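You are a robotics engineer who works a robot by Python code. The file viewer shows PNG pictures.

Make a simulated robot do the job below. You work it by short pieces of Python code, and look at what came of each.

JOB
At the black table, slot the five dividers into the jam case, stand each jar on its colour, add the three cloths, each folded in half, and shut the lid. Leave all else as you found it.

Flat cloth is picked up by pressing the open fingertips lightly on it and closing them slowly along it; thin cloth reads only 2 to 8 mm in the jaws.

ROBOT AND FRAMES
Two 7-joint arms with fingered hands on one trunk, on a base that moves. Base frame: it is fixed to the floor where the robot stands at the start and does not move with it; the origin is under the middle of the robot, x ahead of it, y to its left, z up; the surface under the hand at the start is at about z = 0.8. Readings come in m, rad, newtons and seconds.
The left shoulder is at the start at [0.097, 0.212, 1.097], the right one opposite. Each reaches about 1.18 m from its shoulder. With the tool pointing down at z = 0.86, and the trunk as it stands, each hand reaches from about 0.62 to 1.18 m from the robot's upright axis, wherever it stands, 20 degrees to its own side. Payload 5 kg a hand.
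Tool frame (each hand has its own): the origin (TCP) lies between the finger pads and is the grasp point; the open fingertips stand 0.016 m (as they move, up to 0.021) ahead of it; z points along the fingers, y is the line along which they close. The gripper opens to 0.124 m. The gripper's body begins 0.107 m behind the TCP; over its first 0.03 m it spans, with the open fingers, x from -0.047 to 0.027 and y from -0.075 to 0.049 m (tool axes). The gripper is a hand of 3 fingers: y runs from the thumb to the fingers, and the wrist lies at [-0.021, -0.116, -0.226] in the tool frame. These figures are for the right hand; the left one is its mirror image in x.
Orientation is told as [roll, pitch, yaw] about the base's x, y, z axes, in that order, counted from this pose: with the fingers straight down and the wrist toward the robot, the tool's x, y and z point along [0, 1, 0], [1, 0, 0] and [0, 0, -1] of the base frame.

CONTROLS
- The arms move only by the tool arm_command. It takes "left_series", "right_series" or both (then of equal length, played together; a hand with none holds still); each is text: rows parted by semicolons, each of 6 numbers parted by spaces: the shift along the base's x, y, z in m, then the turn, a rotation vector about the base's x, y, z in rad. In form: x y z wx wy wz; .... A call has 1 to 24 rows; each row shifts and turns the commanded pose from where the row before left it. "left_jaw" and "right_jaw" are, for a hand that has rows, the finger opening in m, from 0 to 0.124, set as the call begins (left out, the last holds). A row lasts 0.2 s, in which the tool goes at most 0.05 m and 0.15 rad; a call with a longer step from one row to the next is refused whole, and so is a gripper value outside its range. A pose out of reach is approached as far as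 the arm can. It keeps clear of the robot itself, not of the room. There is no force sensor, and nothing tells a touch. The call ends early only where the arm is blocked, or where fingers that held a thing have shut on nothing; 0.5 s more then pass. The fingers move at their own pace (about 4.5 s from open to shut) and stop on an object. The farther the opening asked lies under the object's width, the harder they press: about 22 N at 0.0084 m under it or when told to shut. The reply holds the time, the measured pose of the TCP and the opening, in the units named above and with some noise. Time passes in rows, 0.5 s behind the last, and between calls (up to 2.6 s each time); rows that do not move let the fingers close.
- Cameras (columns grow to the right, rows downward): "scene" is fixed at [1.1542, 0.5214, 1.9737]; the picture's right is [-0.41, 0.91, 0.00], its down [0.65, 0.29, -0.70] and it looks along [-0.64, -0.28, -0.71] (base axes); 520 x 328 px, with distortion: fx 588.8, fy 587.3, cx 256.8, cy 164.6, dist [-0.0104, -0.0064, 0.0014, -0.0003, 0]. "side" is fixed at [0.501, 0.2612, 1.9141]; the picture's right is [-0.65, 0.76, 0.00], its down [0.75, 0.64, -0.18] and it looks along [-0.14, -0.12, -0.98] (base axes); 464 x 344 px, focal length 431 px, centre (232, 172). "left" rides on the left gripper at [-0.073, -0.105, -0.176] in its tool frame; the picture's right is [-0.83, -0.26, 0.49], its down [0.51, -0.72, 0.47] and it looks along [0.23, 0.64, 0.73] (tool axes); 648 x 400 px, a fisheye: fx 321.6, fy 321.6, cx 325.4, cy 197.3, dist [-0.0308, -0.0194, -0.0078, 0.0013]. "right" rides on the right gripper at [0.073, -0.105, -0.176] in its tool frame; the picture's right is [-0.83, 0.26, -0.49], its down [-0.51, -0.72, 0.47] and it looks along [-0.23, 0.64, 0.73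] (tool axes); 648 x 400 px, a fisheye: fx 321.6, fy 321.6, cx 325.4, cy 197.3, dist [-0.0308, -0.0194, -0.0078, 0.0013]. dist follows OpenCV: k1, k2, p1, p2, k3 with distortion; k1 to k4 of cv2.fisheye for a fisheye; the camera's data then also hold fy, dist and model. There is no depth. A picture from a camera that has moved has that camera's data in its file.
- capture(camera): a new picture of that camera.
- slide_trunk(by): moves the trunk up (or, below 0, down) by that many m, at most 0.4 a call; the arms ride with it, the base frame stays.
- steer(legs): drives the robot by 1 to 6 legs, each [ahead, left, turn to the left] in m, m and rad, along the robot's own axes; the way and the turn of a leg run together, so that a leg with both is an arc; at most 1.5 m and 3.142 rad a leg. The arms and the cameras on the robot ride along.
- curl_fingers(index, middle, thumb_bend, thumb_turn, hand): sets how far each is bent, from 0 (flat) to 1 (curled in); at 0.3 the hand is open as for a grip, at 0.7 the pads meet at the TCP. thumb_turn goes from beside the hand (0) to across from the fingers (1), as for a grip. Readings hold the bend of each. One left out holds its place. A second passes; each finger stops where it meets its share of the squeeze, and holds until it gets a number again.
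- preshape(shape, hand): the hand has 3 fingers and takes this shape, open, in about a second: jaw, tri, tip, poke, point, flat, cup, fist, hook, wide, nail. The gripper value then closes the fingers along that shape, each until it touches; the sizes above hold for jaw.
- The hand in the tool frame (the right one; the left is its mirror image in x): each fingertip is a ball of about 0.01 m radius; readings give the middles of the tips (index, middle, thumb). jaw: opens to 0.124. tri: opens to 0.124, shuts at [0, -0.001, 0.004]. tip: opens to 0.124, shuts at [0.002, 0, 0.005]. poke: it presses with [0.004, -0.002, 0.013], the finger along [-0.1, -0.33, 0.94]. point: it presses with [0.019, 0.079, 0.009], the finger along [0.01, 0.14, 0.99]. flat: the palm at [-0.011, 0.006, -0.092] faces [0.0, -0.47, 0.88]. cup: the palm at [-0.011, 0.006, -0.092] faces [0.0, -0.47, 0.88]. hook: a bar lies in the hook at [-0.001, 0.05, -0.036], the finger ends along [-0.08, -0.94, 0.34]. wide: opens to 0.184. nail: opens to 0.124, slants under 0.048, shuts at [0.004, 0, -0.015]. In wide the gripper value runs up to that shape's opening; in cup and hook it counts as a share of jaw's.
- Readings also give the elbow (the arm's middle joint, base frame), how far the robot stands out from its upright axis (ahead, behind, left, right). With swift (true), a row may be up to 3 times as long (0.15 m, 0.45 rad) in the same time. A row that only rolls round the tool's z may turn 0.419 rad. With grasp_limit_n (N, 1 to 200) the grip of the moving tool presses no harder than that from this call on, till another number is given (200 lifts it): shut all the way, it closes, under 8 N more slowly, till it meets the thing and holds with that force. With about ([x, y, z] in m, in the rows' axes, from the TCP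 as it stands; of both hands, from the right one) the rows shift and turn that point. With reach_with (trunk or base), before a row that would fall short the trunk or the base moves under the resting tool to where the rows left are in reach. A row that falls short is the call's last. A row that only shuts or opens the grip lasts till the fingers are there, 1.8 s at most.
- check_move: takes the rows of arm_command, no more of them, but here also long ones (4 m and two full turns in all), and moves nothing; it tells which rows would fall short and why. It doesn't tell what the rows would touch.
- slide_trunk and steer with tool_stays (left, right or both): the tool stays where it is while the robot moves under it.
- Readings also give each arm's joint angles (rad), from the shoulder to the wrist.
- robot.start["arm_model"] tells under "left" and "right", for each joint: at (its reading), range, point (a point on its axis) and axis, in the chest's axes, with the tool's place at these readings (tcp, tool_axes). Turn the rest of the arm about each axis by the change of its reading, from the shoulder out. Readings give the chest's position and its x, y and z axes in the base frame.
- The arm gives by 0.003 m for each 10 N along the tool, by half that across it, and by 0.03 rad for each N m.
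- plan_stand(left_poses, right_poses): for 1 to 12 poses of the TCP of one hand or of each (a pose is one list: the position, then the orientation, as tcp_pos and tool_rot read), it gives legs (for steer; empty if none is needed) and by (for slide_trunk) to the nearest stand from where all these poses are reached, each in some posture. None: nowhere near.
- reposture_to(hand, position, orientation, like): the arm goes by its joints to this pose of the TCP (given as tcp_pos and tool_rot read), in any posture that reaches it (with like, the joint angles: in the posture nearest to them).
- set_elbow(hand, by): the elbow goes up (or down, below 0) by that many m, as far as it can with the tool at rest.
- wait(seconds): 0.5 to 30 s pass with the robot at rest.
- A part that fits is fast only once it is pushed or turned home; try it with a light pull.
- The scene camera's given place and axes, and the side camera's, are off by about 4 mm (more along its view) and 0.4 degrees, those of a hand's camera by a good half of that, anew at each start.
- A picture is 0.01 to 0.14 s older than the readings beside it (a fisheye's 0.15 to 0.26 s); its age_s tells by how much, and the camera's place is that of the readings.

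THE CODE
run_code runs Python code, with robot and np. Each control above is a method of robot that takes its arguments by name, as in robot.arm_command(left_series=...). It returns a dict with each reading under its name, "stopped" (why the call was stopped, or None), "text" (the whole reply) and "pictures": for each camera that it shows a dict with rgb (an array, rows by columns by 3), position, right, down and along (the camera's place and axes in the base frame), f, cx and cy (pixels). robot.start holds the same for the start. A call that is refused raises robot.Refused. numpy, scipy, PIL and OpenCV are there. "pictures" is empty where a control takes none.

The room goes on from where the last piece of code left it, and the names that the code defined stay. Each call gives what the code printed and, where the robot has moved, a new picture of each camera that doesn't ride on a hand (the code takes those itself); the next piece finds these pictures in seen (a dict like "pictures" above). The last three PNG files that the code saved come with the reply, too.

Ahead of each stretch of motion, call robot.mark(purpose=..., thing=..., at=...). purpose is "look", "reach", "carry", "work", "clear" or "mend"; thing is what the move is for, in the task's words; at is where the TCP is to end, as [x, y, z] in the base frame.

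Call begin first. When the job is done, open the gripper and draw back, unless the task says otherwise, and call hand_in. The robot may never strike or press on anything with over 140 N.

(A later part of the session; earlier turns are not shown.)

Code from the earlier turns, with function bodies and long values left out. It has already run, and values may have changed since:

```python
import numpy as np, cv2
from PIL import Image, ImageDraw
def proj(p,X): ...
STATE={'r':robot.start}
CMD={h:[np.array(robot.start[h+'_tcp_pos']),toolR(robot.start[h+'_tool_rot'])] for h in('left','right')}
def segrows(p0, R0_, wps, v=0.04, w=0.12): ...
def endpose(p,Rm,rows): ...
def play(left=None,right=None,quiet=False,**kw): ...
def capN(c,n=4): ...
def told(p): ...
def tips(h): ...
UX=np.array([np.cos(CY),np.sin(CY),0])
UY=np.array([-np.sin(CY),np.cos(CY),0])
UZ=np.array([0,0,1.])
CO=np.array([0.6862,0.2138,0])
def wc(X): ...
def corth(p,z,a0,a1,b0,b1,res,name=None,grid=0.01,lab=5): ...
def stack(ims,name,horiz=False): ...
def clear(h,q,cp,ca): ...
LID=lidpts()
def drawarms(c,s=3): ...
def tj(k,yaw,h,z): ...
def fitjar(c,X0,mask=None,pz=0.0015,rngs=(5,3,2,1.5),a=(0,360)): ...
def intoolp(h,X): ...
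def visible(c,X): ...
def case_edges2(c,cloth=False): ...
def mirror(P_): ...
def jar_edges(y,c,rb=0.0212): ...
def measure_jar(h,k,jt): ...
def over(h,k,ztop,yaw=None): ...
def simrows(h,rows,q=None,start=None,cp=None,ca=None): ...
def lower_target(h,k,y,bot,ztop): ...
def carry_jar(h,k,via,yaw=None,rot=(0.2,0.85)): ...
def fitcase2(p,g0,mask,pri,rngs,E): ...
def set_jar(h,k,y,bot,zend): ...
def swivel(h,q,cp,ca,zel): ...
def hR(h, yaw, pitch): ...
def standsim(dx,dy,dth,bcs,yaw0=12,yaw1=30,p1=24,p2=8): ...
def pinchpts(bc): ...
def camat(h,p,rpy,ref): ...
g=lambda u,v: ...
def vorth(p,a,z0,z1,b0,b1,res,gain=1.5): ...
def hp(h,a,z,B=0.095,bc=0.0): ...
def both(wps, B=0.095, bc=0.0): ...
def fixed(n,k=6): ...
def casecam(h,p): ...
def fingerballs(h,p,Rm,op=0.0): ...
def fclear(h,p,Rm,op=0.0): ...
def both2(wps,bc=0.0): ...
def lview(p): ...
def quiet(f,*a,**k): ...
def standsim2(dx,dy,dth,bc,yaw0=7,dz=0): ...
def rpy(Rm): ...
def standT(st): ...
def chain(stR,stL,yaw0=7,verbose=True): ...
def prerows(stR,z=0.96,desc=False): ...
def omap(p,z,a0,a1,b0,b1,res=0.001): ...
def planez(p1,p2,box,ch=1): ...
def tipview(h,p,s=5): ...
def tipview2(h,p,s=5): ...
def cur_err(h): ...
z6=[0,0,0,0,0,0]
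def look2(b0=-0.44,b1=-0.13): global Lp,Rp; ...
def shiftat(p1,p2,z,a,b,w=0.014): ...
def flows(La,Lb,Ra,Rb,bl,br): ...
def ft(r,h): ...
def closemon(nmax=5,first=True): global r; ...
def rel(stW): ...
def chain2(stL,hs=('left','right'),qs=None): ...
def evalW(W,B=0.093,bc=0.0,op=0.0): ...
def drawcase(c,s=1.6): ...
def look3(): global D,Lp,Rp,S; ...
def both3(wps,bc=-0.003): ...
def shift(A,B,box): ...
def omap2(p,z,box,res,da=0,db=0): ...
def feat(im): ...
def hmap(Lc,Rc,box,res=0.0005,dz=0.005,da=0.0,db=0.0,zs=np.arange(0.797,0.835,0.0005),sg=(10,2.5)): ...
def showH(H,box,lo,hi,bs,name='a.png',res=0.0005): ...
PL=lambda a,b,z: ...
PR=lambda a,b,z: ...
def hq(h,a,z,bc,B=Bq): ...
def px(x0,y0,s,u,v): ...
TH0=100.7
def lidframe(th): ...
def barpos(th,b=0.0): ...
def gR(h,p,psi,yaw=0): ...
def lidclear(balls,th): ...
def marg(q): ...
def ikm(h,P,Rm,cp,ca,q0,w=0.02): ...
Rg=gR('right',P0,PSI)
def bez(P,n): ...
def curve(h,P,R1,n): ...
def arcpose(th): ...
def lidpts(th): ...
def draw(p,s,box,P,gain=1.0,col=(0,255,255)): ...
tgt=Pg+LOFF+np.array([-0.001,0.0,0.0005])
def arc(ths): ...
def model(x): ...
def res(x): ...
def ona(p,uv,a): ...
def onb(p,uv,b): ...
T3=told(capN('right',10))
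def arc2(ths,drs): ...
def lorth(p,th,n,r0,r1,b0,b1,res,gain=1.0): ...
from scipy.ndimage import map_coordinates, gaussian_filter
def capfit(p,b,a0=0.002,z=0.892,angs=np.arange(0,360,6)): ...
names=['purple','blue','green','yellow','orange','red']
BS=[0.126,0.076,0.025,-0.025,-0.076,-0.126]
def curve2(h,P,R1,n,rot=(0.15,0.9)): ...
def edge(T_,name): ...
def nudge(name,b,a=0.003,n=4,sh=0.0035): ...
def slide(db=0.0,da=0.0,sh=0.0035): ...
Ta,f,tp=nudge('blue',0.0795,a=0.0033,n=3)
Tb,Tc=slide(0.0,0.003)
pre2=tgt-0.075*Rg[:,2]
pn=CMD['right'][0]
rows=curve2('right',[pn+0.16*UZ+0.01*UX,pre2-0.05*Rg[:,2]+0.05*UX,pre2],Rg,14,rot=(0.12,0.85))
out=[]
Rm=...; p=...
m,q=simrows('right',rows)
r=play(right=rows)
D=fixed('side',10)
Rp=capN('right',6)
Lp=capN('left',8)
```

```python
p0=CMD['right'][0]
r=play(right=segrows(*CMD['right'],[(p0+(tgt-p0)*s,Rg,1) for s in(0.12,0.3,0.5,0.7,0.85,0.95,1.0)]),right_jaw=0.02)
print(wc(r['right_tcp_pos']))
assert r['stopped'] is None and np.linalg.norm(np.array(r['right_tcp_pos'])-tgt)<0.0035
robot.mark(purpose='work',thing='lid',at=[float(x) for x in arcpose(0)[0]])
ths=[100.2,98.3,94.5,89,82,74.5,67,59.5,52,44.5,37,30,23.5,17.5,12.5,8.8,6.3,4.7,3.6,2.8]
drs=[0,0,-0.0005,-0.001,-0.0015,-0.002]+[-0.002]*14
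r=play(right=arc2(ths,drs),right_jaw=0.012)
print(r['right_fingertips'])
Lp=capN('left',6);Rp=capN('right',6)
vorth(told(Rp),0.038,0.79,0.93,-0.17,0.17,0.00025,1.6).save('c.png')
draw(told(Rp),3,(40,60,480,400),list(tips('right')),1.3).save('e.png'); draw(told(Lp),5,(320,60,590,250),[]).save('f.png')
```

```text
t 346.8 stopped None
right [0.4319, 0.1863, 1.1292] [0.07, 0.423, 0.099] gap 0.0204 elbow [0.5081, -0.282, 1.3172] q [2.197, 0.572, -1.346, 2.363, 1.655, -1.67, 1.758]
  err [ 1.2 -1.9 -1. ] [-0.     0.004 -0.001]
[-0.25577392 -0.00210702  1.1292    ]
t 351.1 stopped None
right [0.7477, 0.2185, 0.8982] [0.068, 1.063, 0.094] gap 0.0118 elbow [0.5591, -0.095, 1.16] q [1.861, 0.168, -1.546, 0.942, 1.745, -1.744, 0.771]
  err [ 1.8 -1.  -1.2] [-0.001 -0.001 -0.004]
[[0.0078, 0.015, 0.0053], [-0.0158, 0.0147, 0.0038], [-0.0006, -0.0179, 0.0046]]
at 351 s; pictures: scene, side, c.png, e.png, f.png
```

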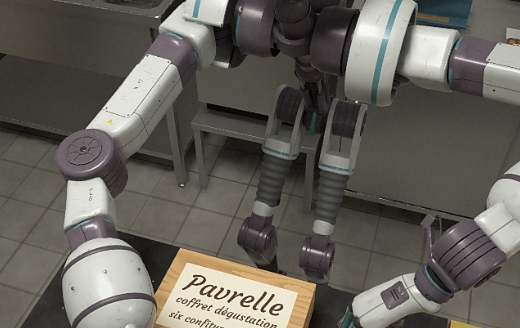

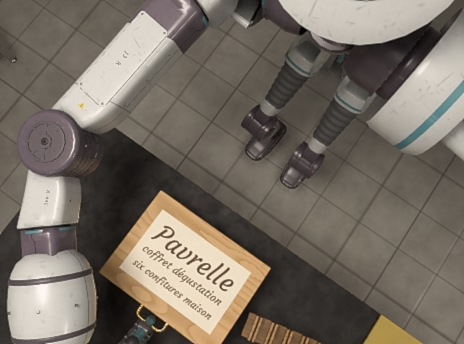

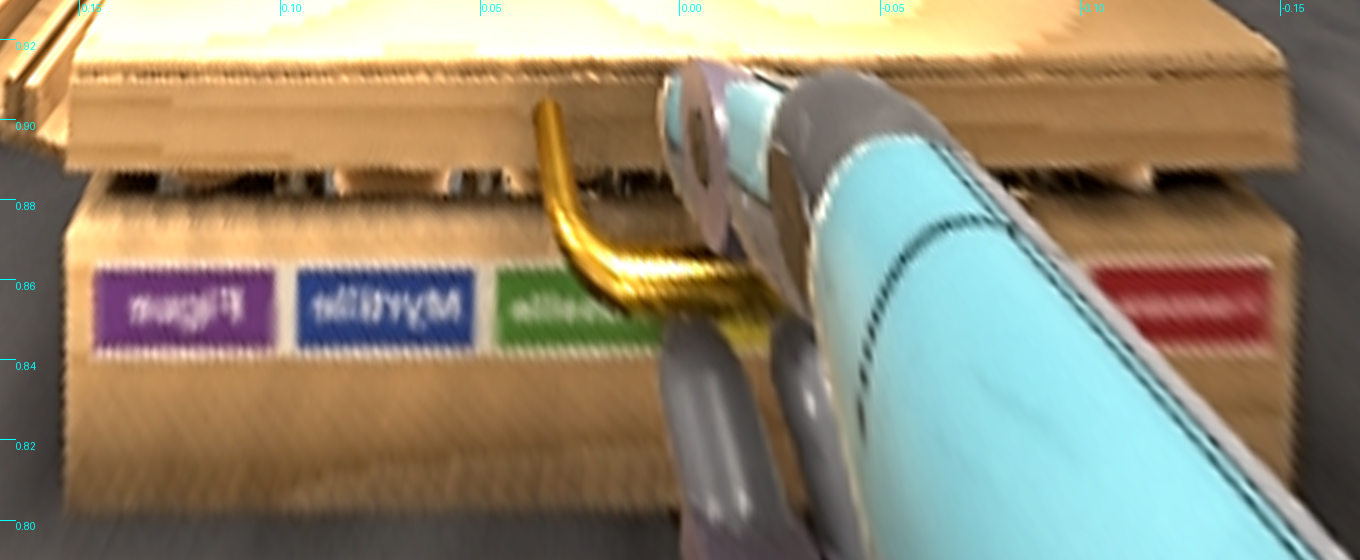

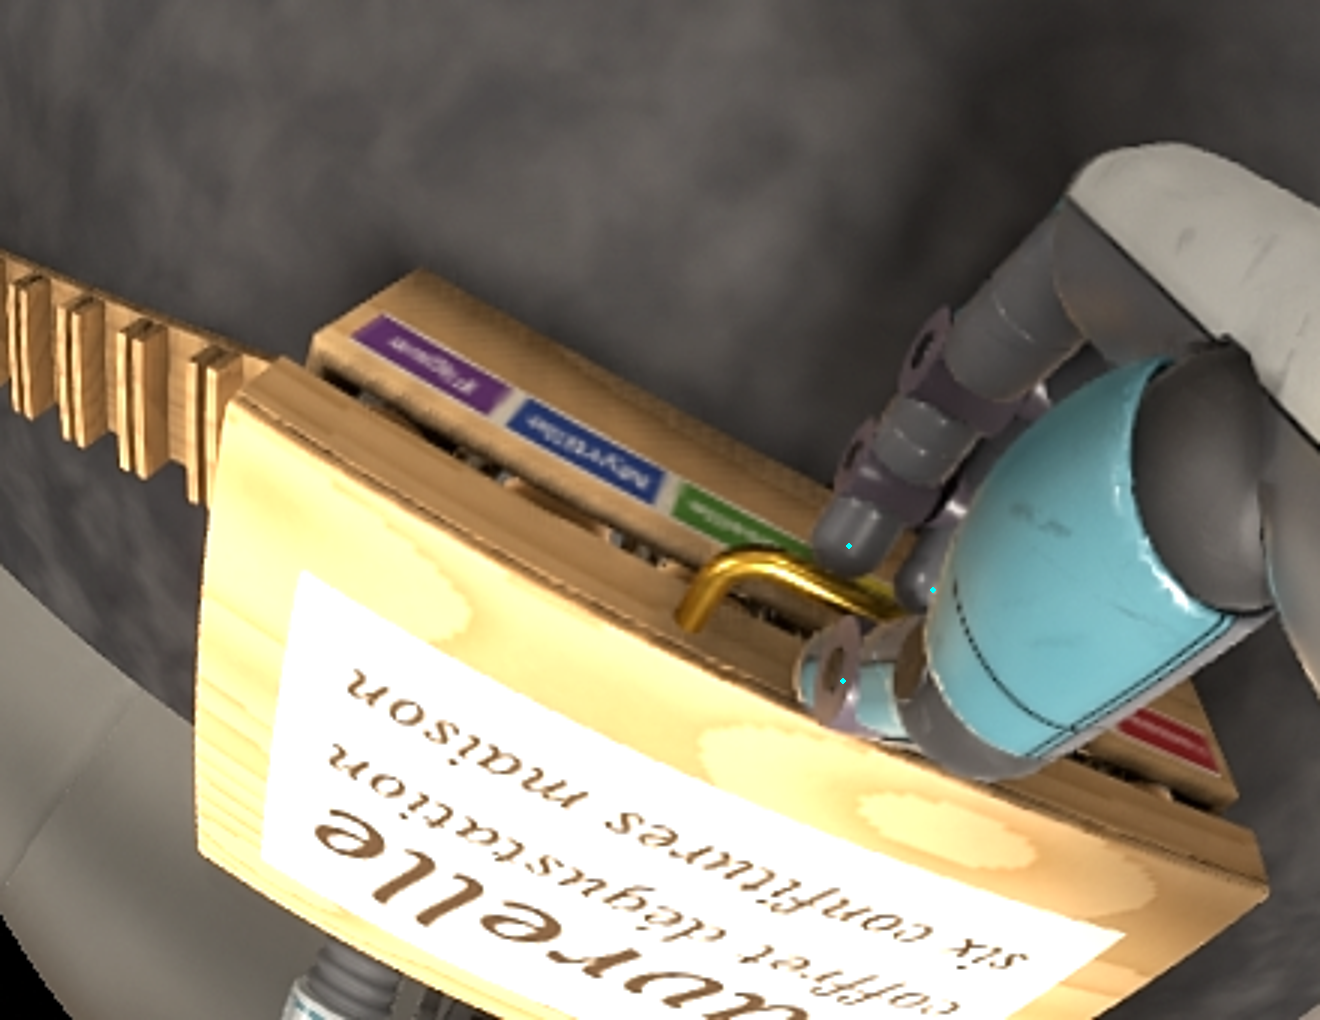

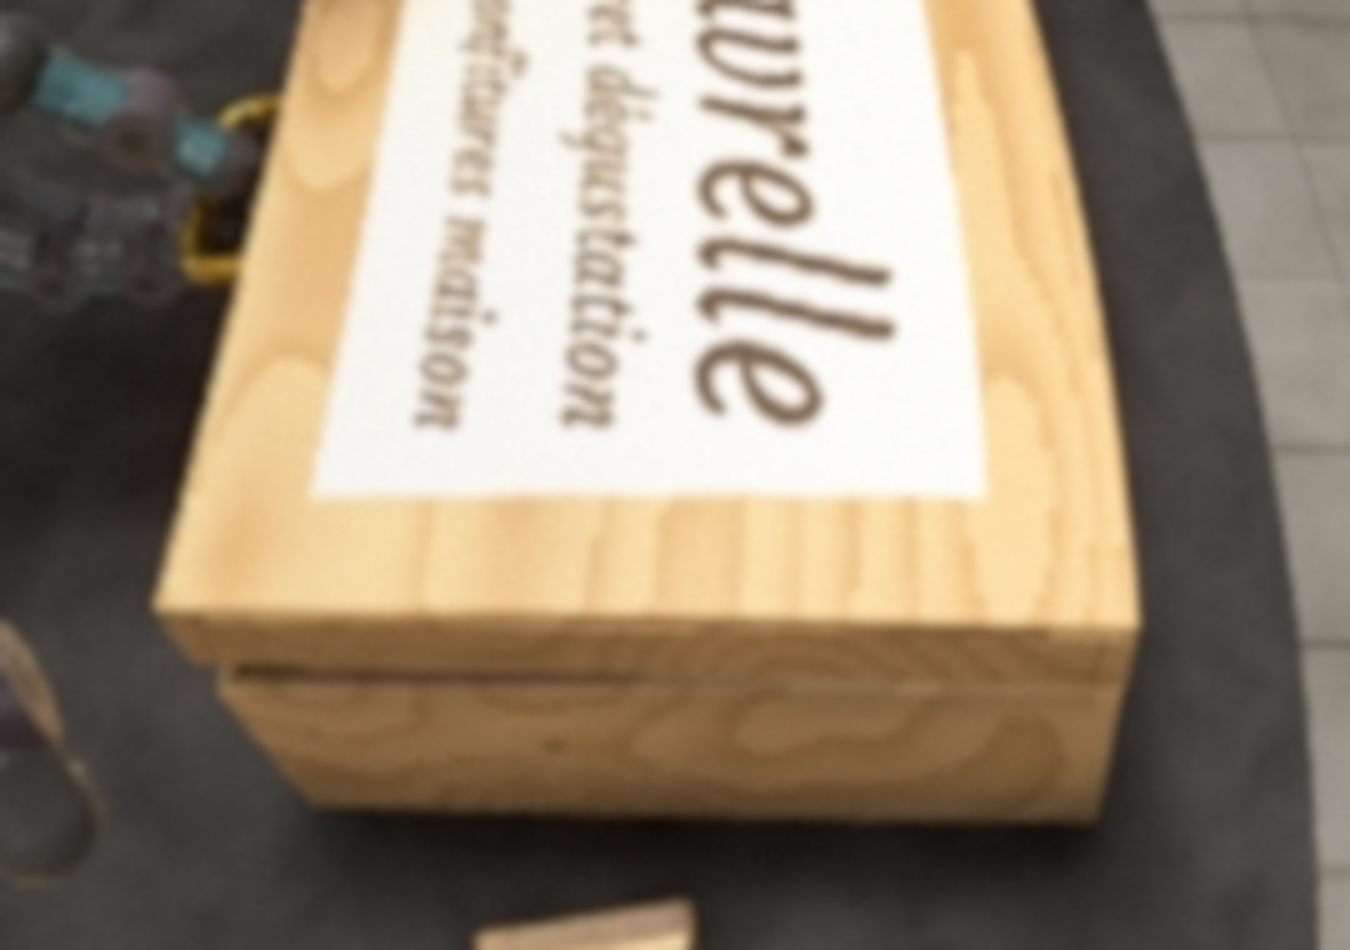

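```python
r=play(right=[np.r_[0,0,-0.003,0,0,0],np.r_[0,0,-0.003,0,0,0],np.r_[0,0,-0.002,0,0,0],np.r_[0,0,-0.001,0,0,0]],right_jaw=0.032)
print(r['right_fingertips'])
Lp=capN('left',6);Rp=capN('right',6)
vorth(told(Rp),0.038,0.79,0.93,-0.17,0.17,0.00025,1.6).save('c.png')
draw(told(Rp),3,(40,60,480,400),list(tips('right')),1.3).save('e.png'); draw(told(Lp),5,(320,60,590,250),[]).save('f.png')
```

```text
t 352.0 stopped None
right [0.7475, 0.2184, 0.8892] [0.068, 1.063, 0.094] gap 0.0326 elbow [0.5579, -0.0941, 1.155] q [1.85, 0.166, -1.546, 0.935, 1.737, -1.737, 0.764]
  err [ 1.6 -1.1 -1.2] [-0.001 -0.001 -0.004]
[[0.0082, 0.0254, 0.0048], [-0.0161, 0.025, 0.0044], [0.0004, -0.027, 0.0029]]
at 352 s; pictures: scene, side, c.png, e.png, f.png
```

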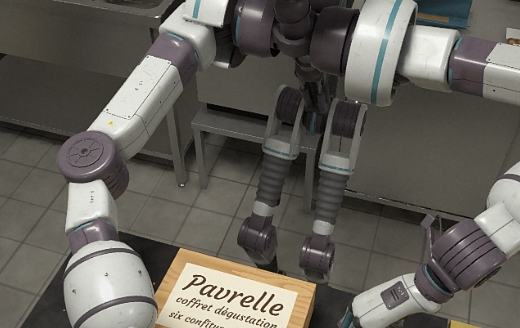

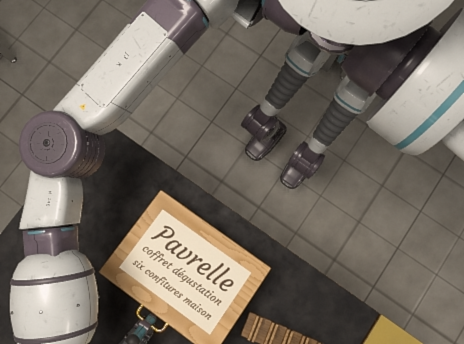

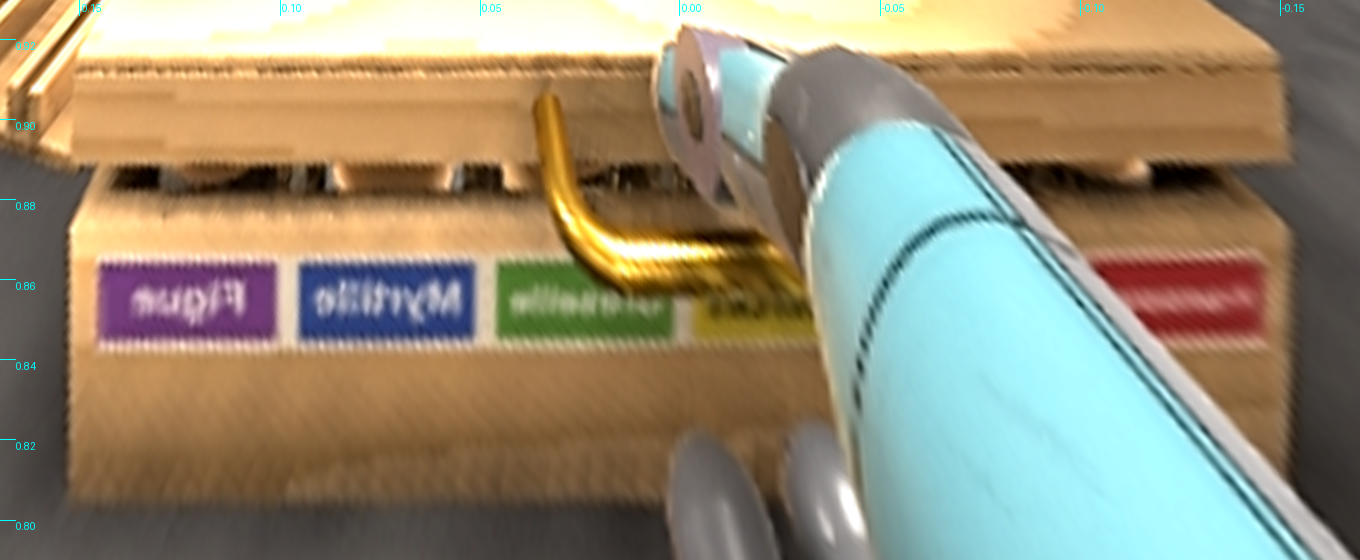

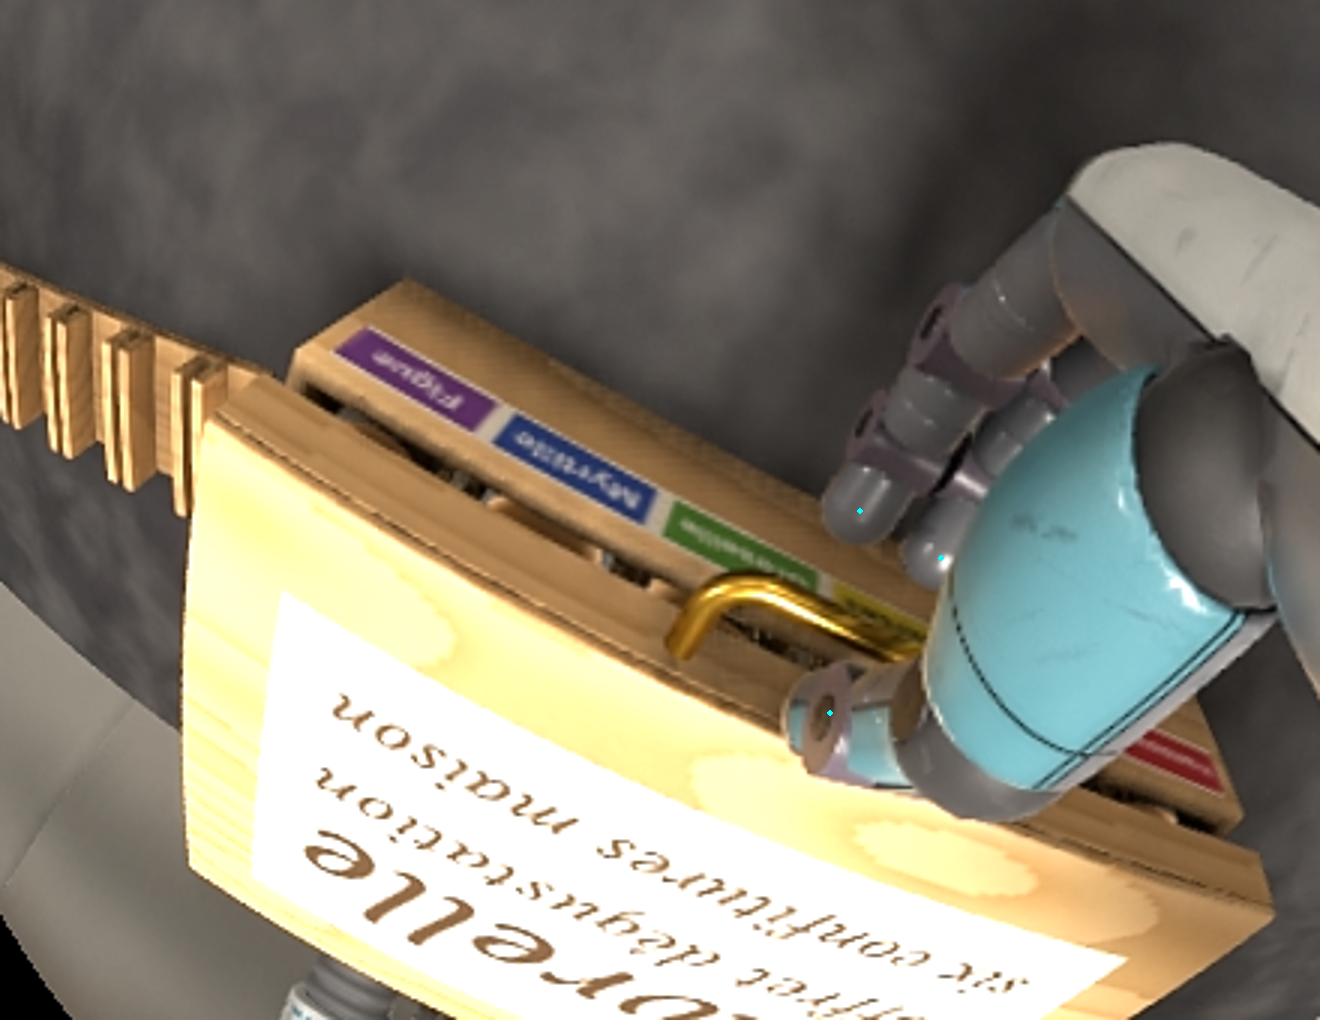

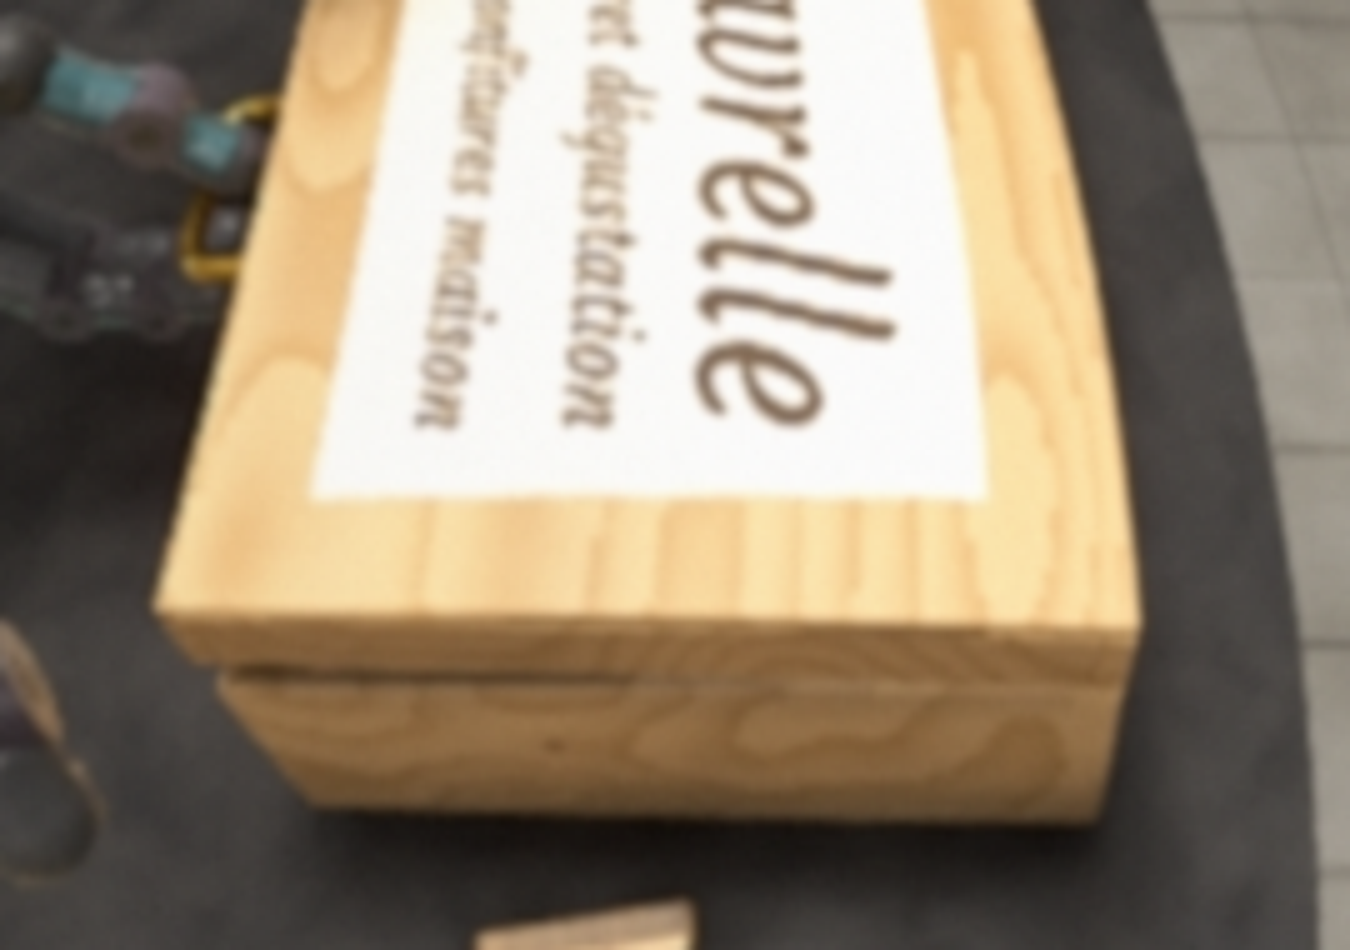

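```python
TL=told(Lp)
print([np.round(onb(TL,px(320,60,5,*uv),0.153),4) for uv in((156,610),(196,662),(218,683),(1140,630),(1124,690),(314,805),(1097,821))])
def prof(p,b,z,a0,a1,w=0.001):
    As=np.arange(a0,a1,0.0001); g=(p['rgb'].astype(float)/255).mean(2); out=0
    for db in np.linspace(-w,w,5):
        uv=proj(p,CO+As[:,None]*UX+(b+db)*UY+z*UZ); out=out+map_coordinates(g,[uv[:,1],uv[:,0]],order=3)/5
    return As,out
def plot(curves,name,W=1300,H=260):
    I=Image.new('RGB',(W,H*len(curves)),'white'); dd=ImageDraw.Draw(I)
    for j,cs in enumerate(curves):
        a0,a1=cs[0][0][0],cs[0][0][-1]
        for v in np.arange(np.ceil(a0*1000),a1*1000,1):
            x=(v/1000-a0)/(a1-a0)*W; dd.line([(x,j*H),(x,j*H+H)],fill=(200,200,200) if v%5 else (120,120,120))
            if v%5==0: dd.text((x+2,j*H+2),'%d'%v,fill='black')
        for (As,y),col in zip(cs,['red','green','blue','black','magenta']):
            dd.line([((a-a0)/(a1-a0)*W,j*H+H-5-v*(H-20)) for a,v in zip(As,y)],fill=col,width=2)
    I.save(name)
cur=[]
for bd in(0.0995,0.0505,0.0005):
    cur.append([prof(T3,bd,0.888,-0.03,0.042),prof(T3,bd+0.008,0.873,-0.03,0.042),prof(T3,bd-0.008,0.873,-0.03,0.042)])
cur.append([prof(T3,0.125,0.892,-0.03,0.042),prof(T3,0.076,0.892,-0.03,0.042),prof(T3,0.025,0.892,-0.03,0.042)])
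plot(cur,'g.png'); print(wc(T3['position']))
draw(T3,14,(222,100,342,185),[],1.3).save('e.png')
```

```text
[array([0.032 , 0.153 , 0.9126]), array([0.0333, 0.153 , 0.8865]), array([0.032 , 0.153 , 0.8751]), array([-0.201 ,  0.153 ,  0.8963]), array([-0.1994,  0.153 ,  0.8697]), array([0.0343, 0.153 , 0.7982]), array([-0.1987,  0.153 ,  0.7971])]
[-0.00636905  0.06127058  1.28505088]
at 352 s; pictures: g.png, e.png
```

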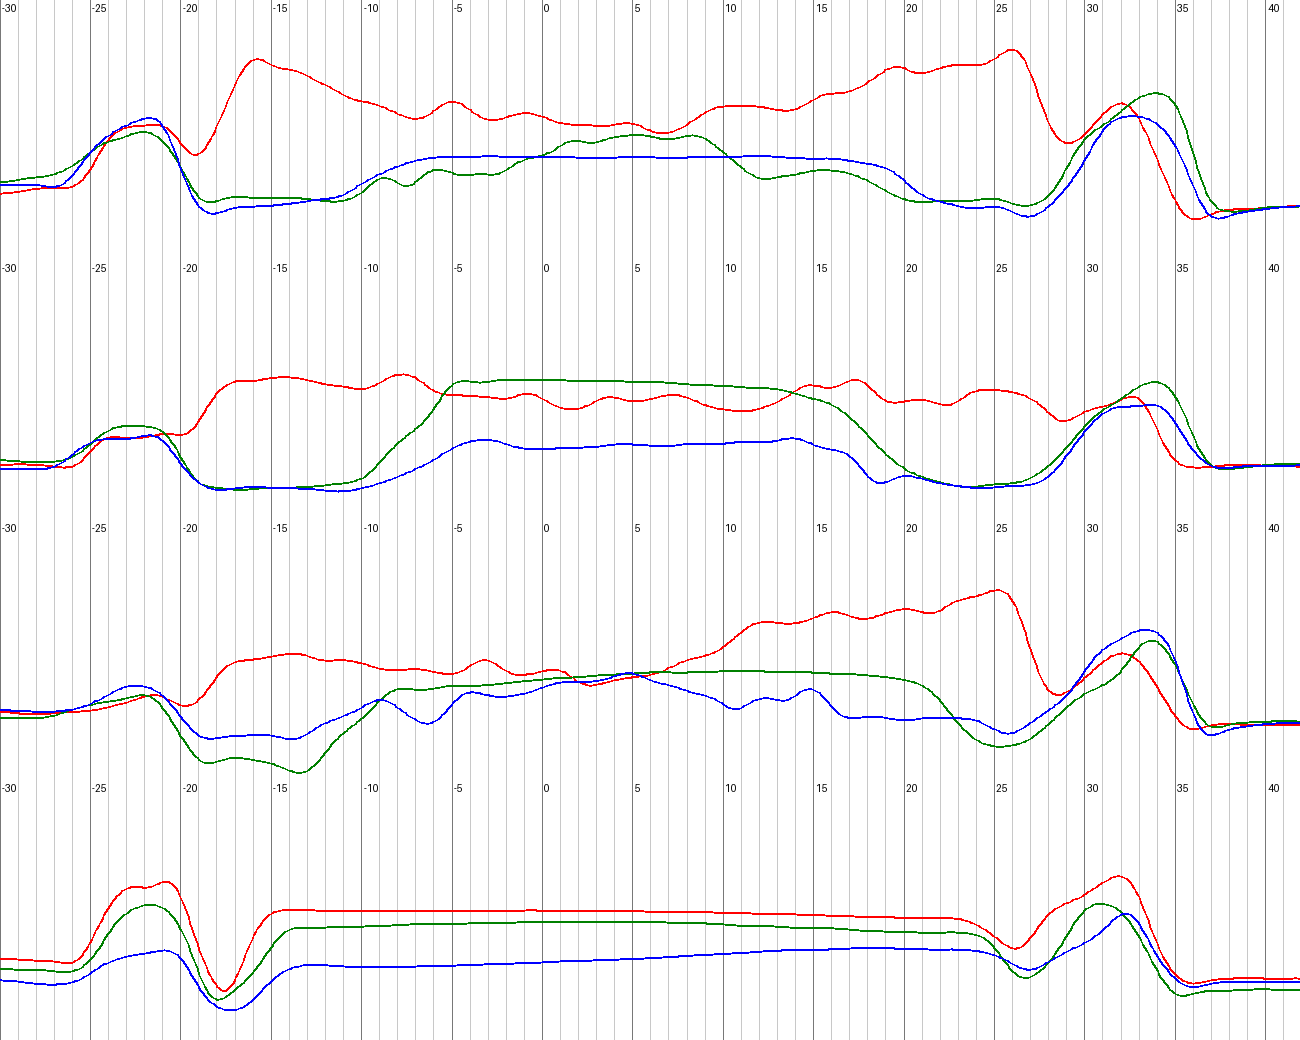

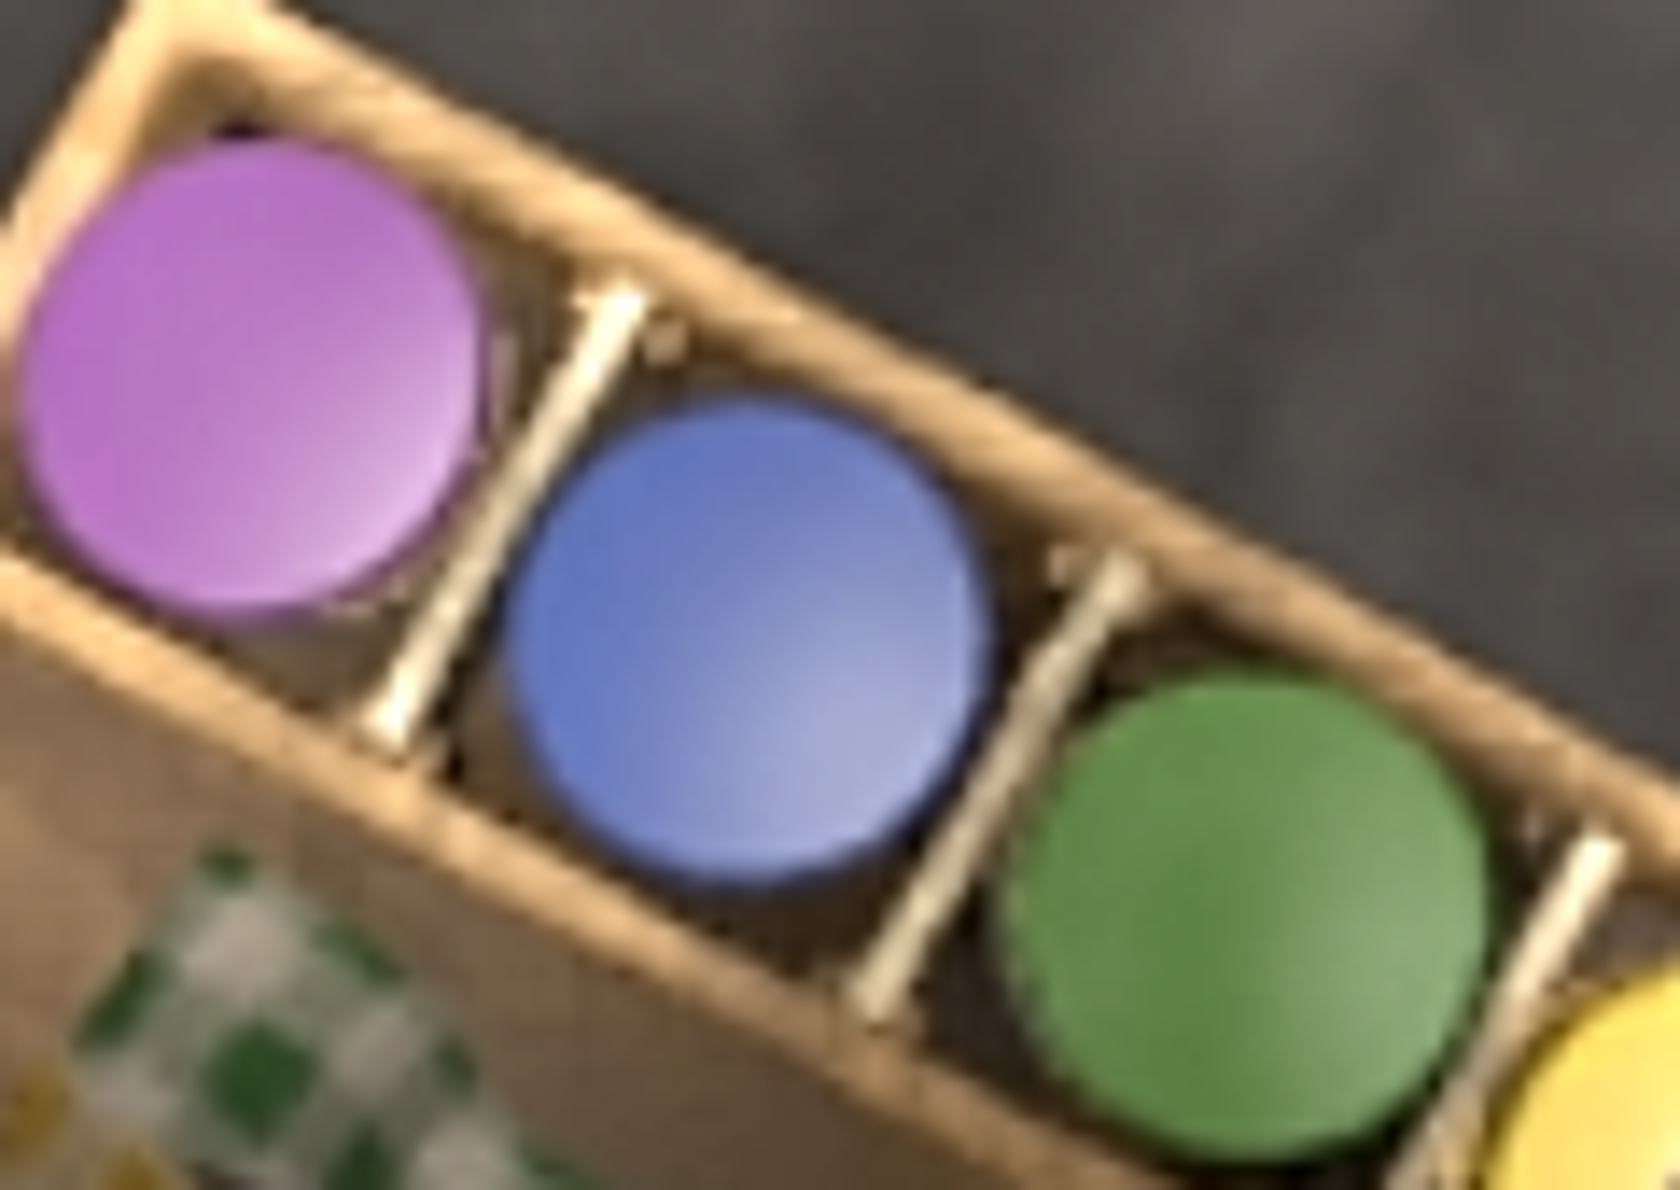

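```python
robot.mark(purpose='work',thing='lid',at=[float(x) for x in CMD['right'][0]-0.004*UZ])
up=lambda v:np.r_[0,0,v,0,0,0]
r=play(right=[up(0.003),up(0.002),z6,up(-0.003),up(-0.003),up(-0.003)],right_jaw=0.012)
print(r['right_fingertips'])
Lp=capN('left',6);Rp=capN('right',6)
vorth(told(Rp),0.038,0.79,0.93,-0.17,0.17,0.00025,1.6).save('c.png')
draw(told(Rp),3,(40,60,480,400),list(tips('right')),1.3).save('e.png'); draw(told(Lp),5,(320,60,590,250),[]).save('f.png')
```

```text
t 353.6 stopped None
right [0.7454, 0.2187, 0.8889] [0.07, 1.061, 0.098] gap 0.0163 elbow [0.5581, -0.0949, 1.154] q [1.845, 0.166, -1.543, 0.939, 1.731, -1.737, 0.764]
  err [-0.5 -0.8  2.5] [ 0.    -0.003 -0.002]
[[0.0077, 0.0094, 0.0026], [-0.0158, 0.0134, 0.0033], [-0.0001, -0.0191, 0.0029]]
at 354 s; pictures: scene, side, c.png, e.png, f.png
```

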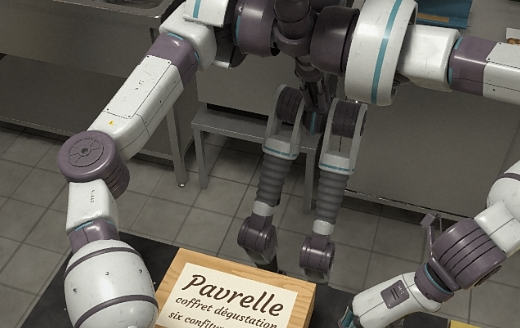

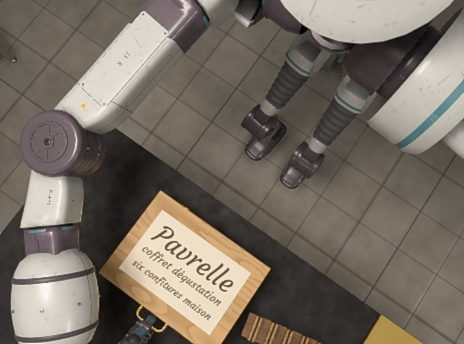

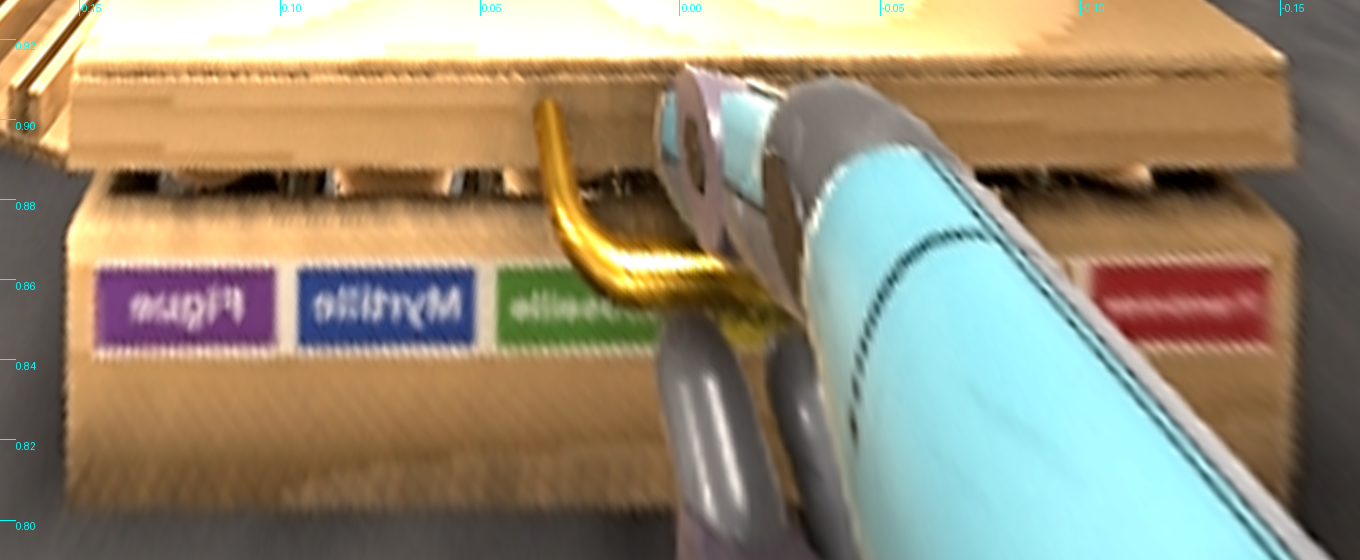

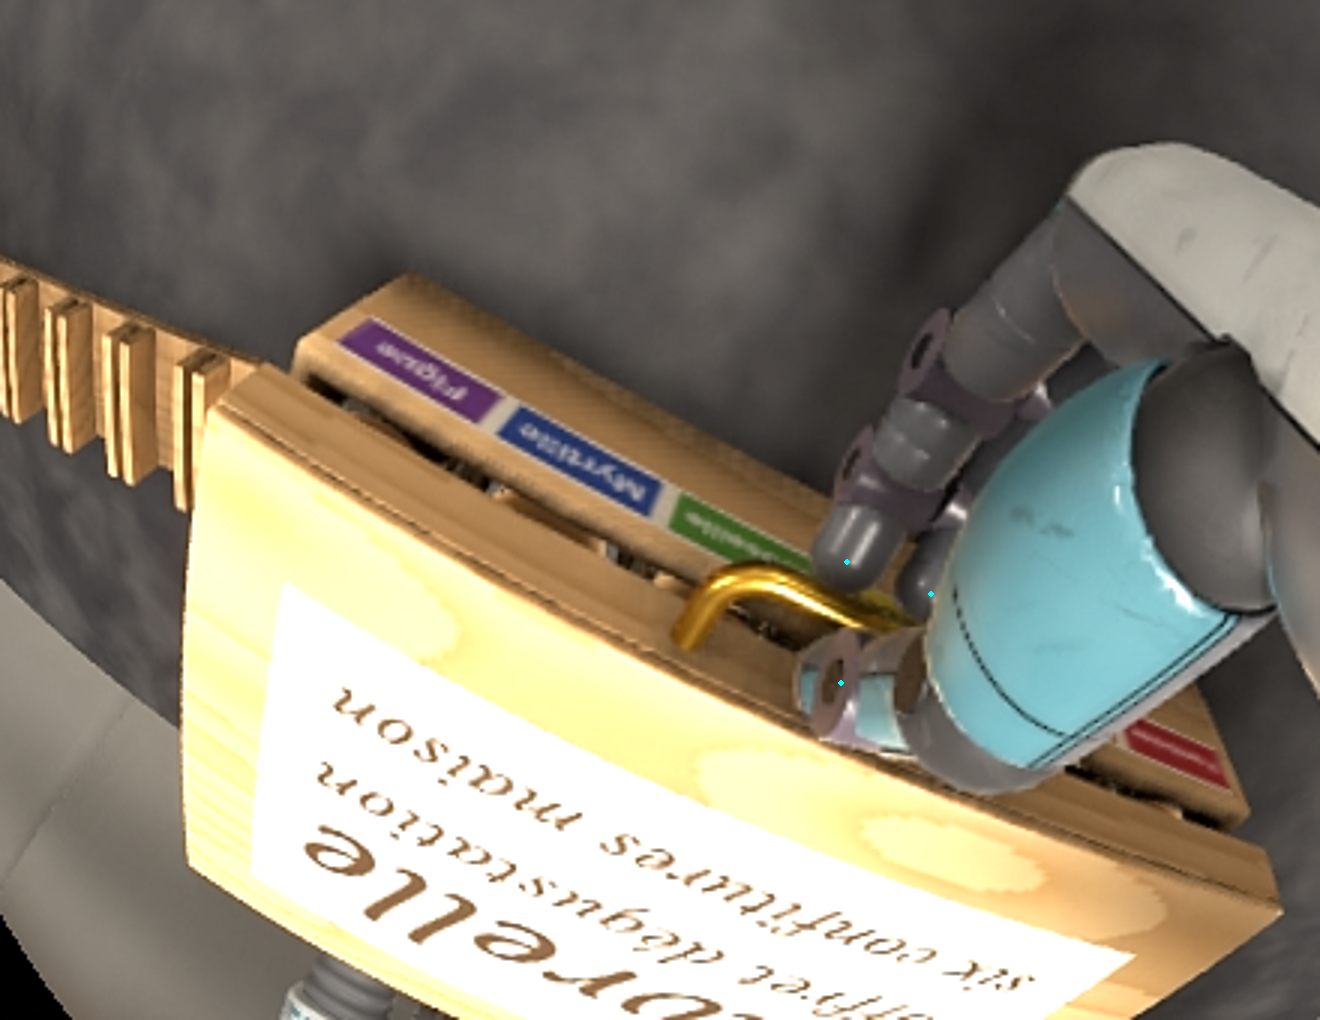

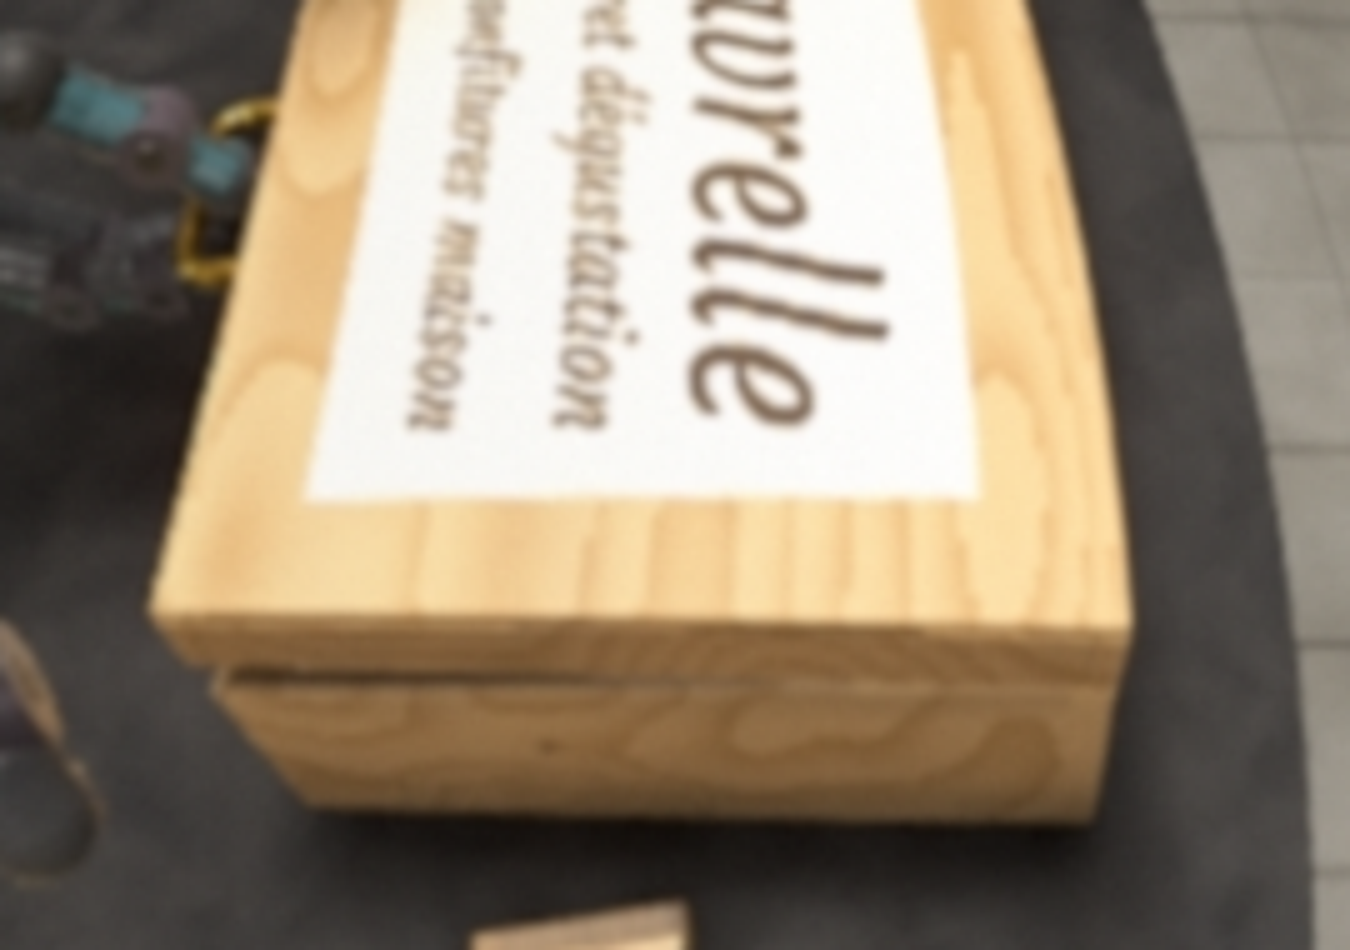

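```python
robot.mark(purpose='mend',thing='lid',at=[float(x) for x in tgt])
ths=[1.0,2.6,4.8,8.5,14,21,28.5,36,43.5,51,58.5,66,73.5,80.5,87,92.5,96.5,99,100.2]
drs=[-0.0015,-0.001]+[-0.0005]*9+[-0.0005,0,0,0,0.0005,0.001,0.001,0.001]
r=play(right=arc2(ths,drs),right_jaw=0.016)
print(r['right_fingertips'])
S=fixed('scene',6); D=fixed('side',10); Rp=capN('right',6)
stack([draw(told(Rp),6,(220,200,390,350),[x+0.003*UX for x in lidpts(TH0)]+list(tips('right')),1.3),draw(S,7,(200,145,345,215),lidpts(TH0)+list(tips('right')),1.2)],'a.png')
stack([corth(D,0.888,-0.04,0.05,-0.17,0.17,0.00025),corth(D,0.873,-0.04,0.05,-0.17,0.17,0.00025)],'b.png')
for n,b in zip(names,BS): print(n,capfit(D,b))
```

```text
t 357.8 stopped None
right [0.4347, 0.1868, 1.1304] [0.074, 0.422, 0.105] gap 0.0148 elbow [0.5058, -0.2829, 1.3218] q [2.211, 0.576, -1.36, 2.356, 1.658, -1.655, 1.745]
  err [ 2.  -1.6 -1.3] [0.004 0.    0.004]
[[0.0088, 0.0178, 0.0048], [-0.016, 0.0176, 0.0037], [-0.0002, -0.0186, 0.0034]]
purple [  1.13 126.13  20.77]
blue [ 2.1  77.17 21.61]
green [ 1.31 26.49 21.91]
yellow [  0.27 -24.81  21.03]
orange [  0.1  -76.76  20.81]
red [   2.21 -126.84   21.7 ]
at 358 s; pictures: scene, side, a.png, b.png
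```

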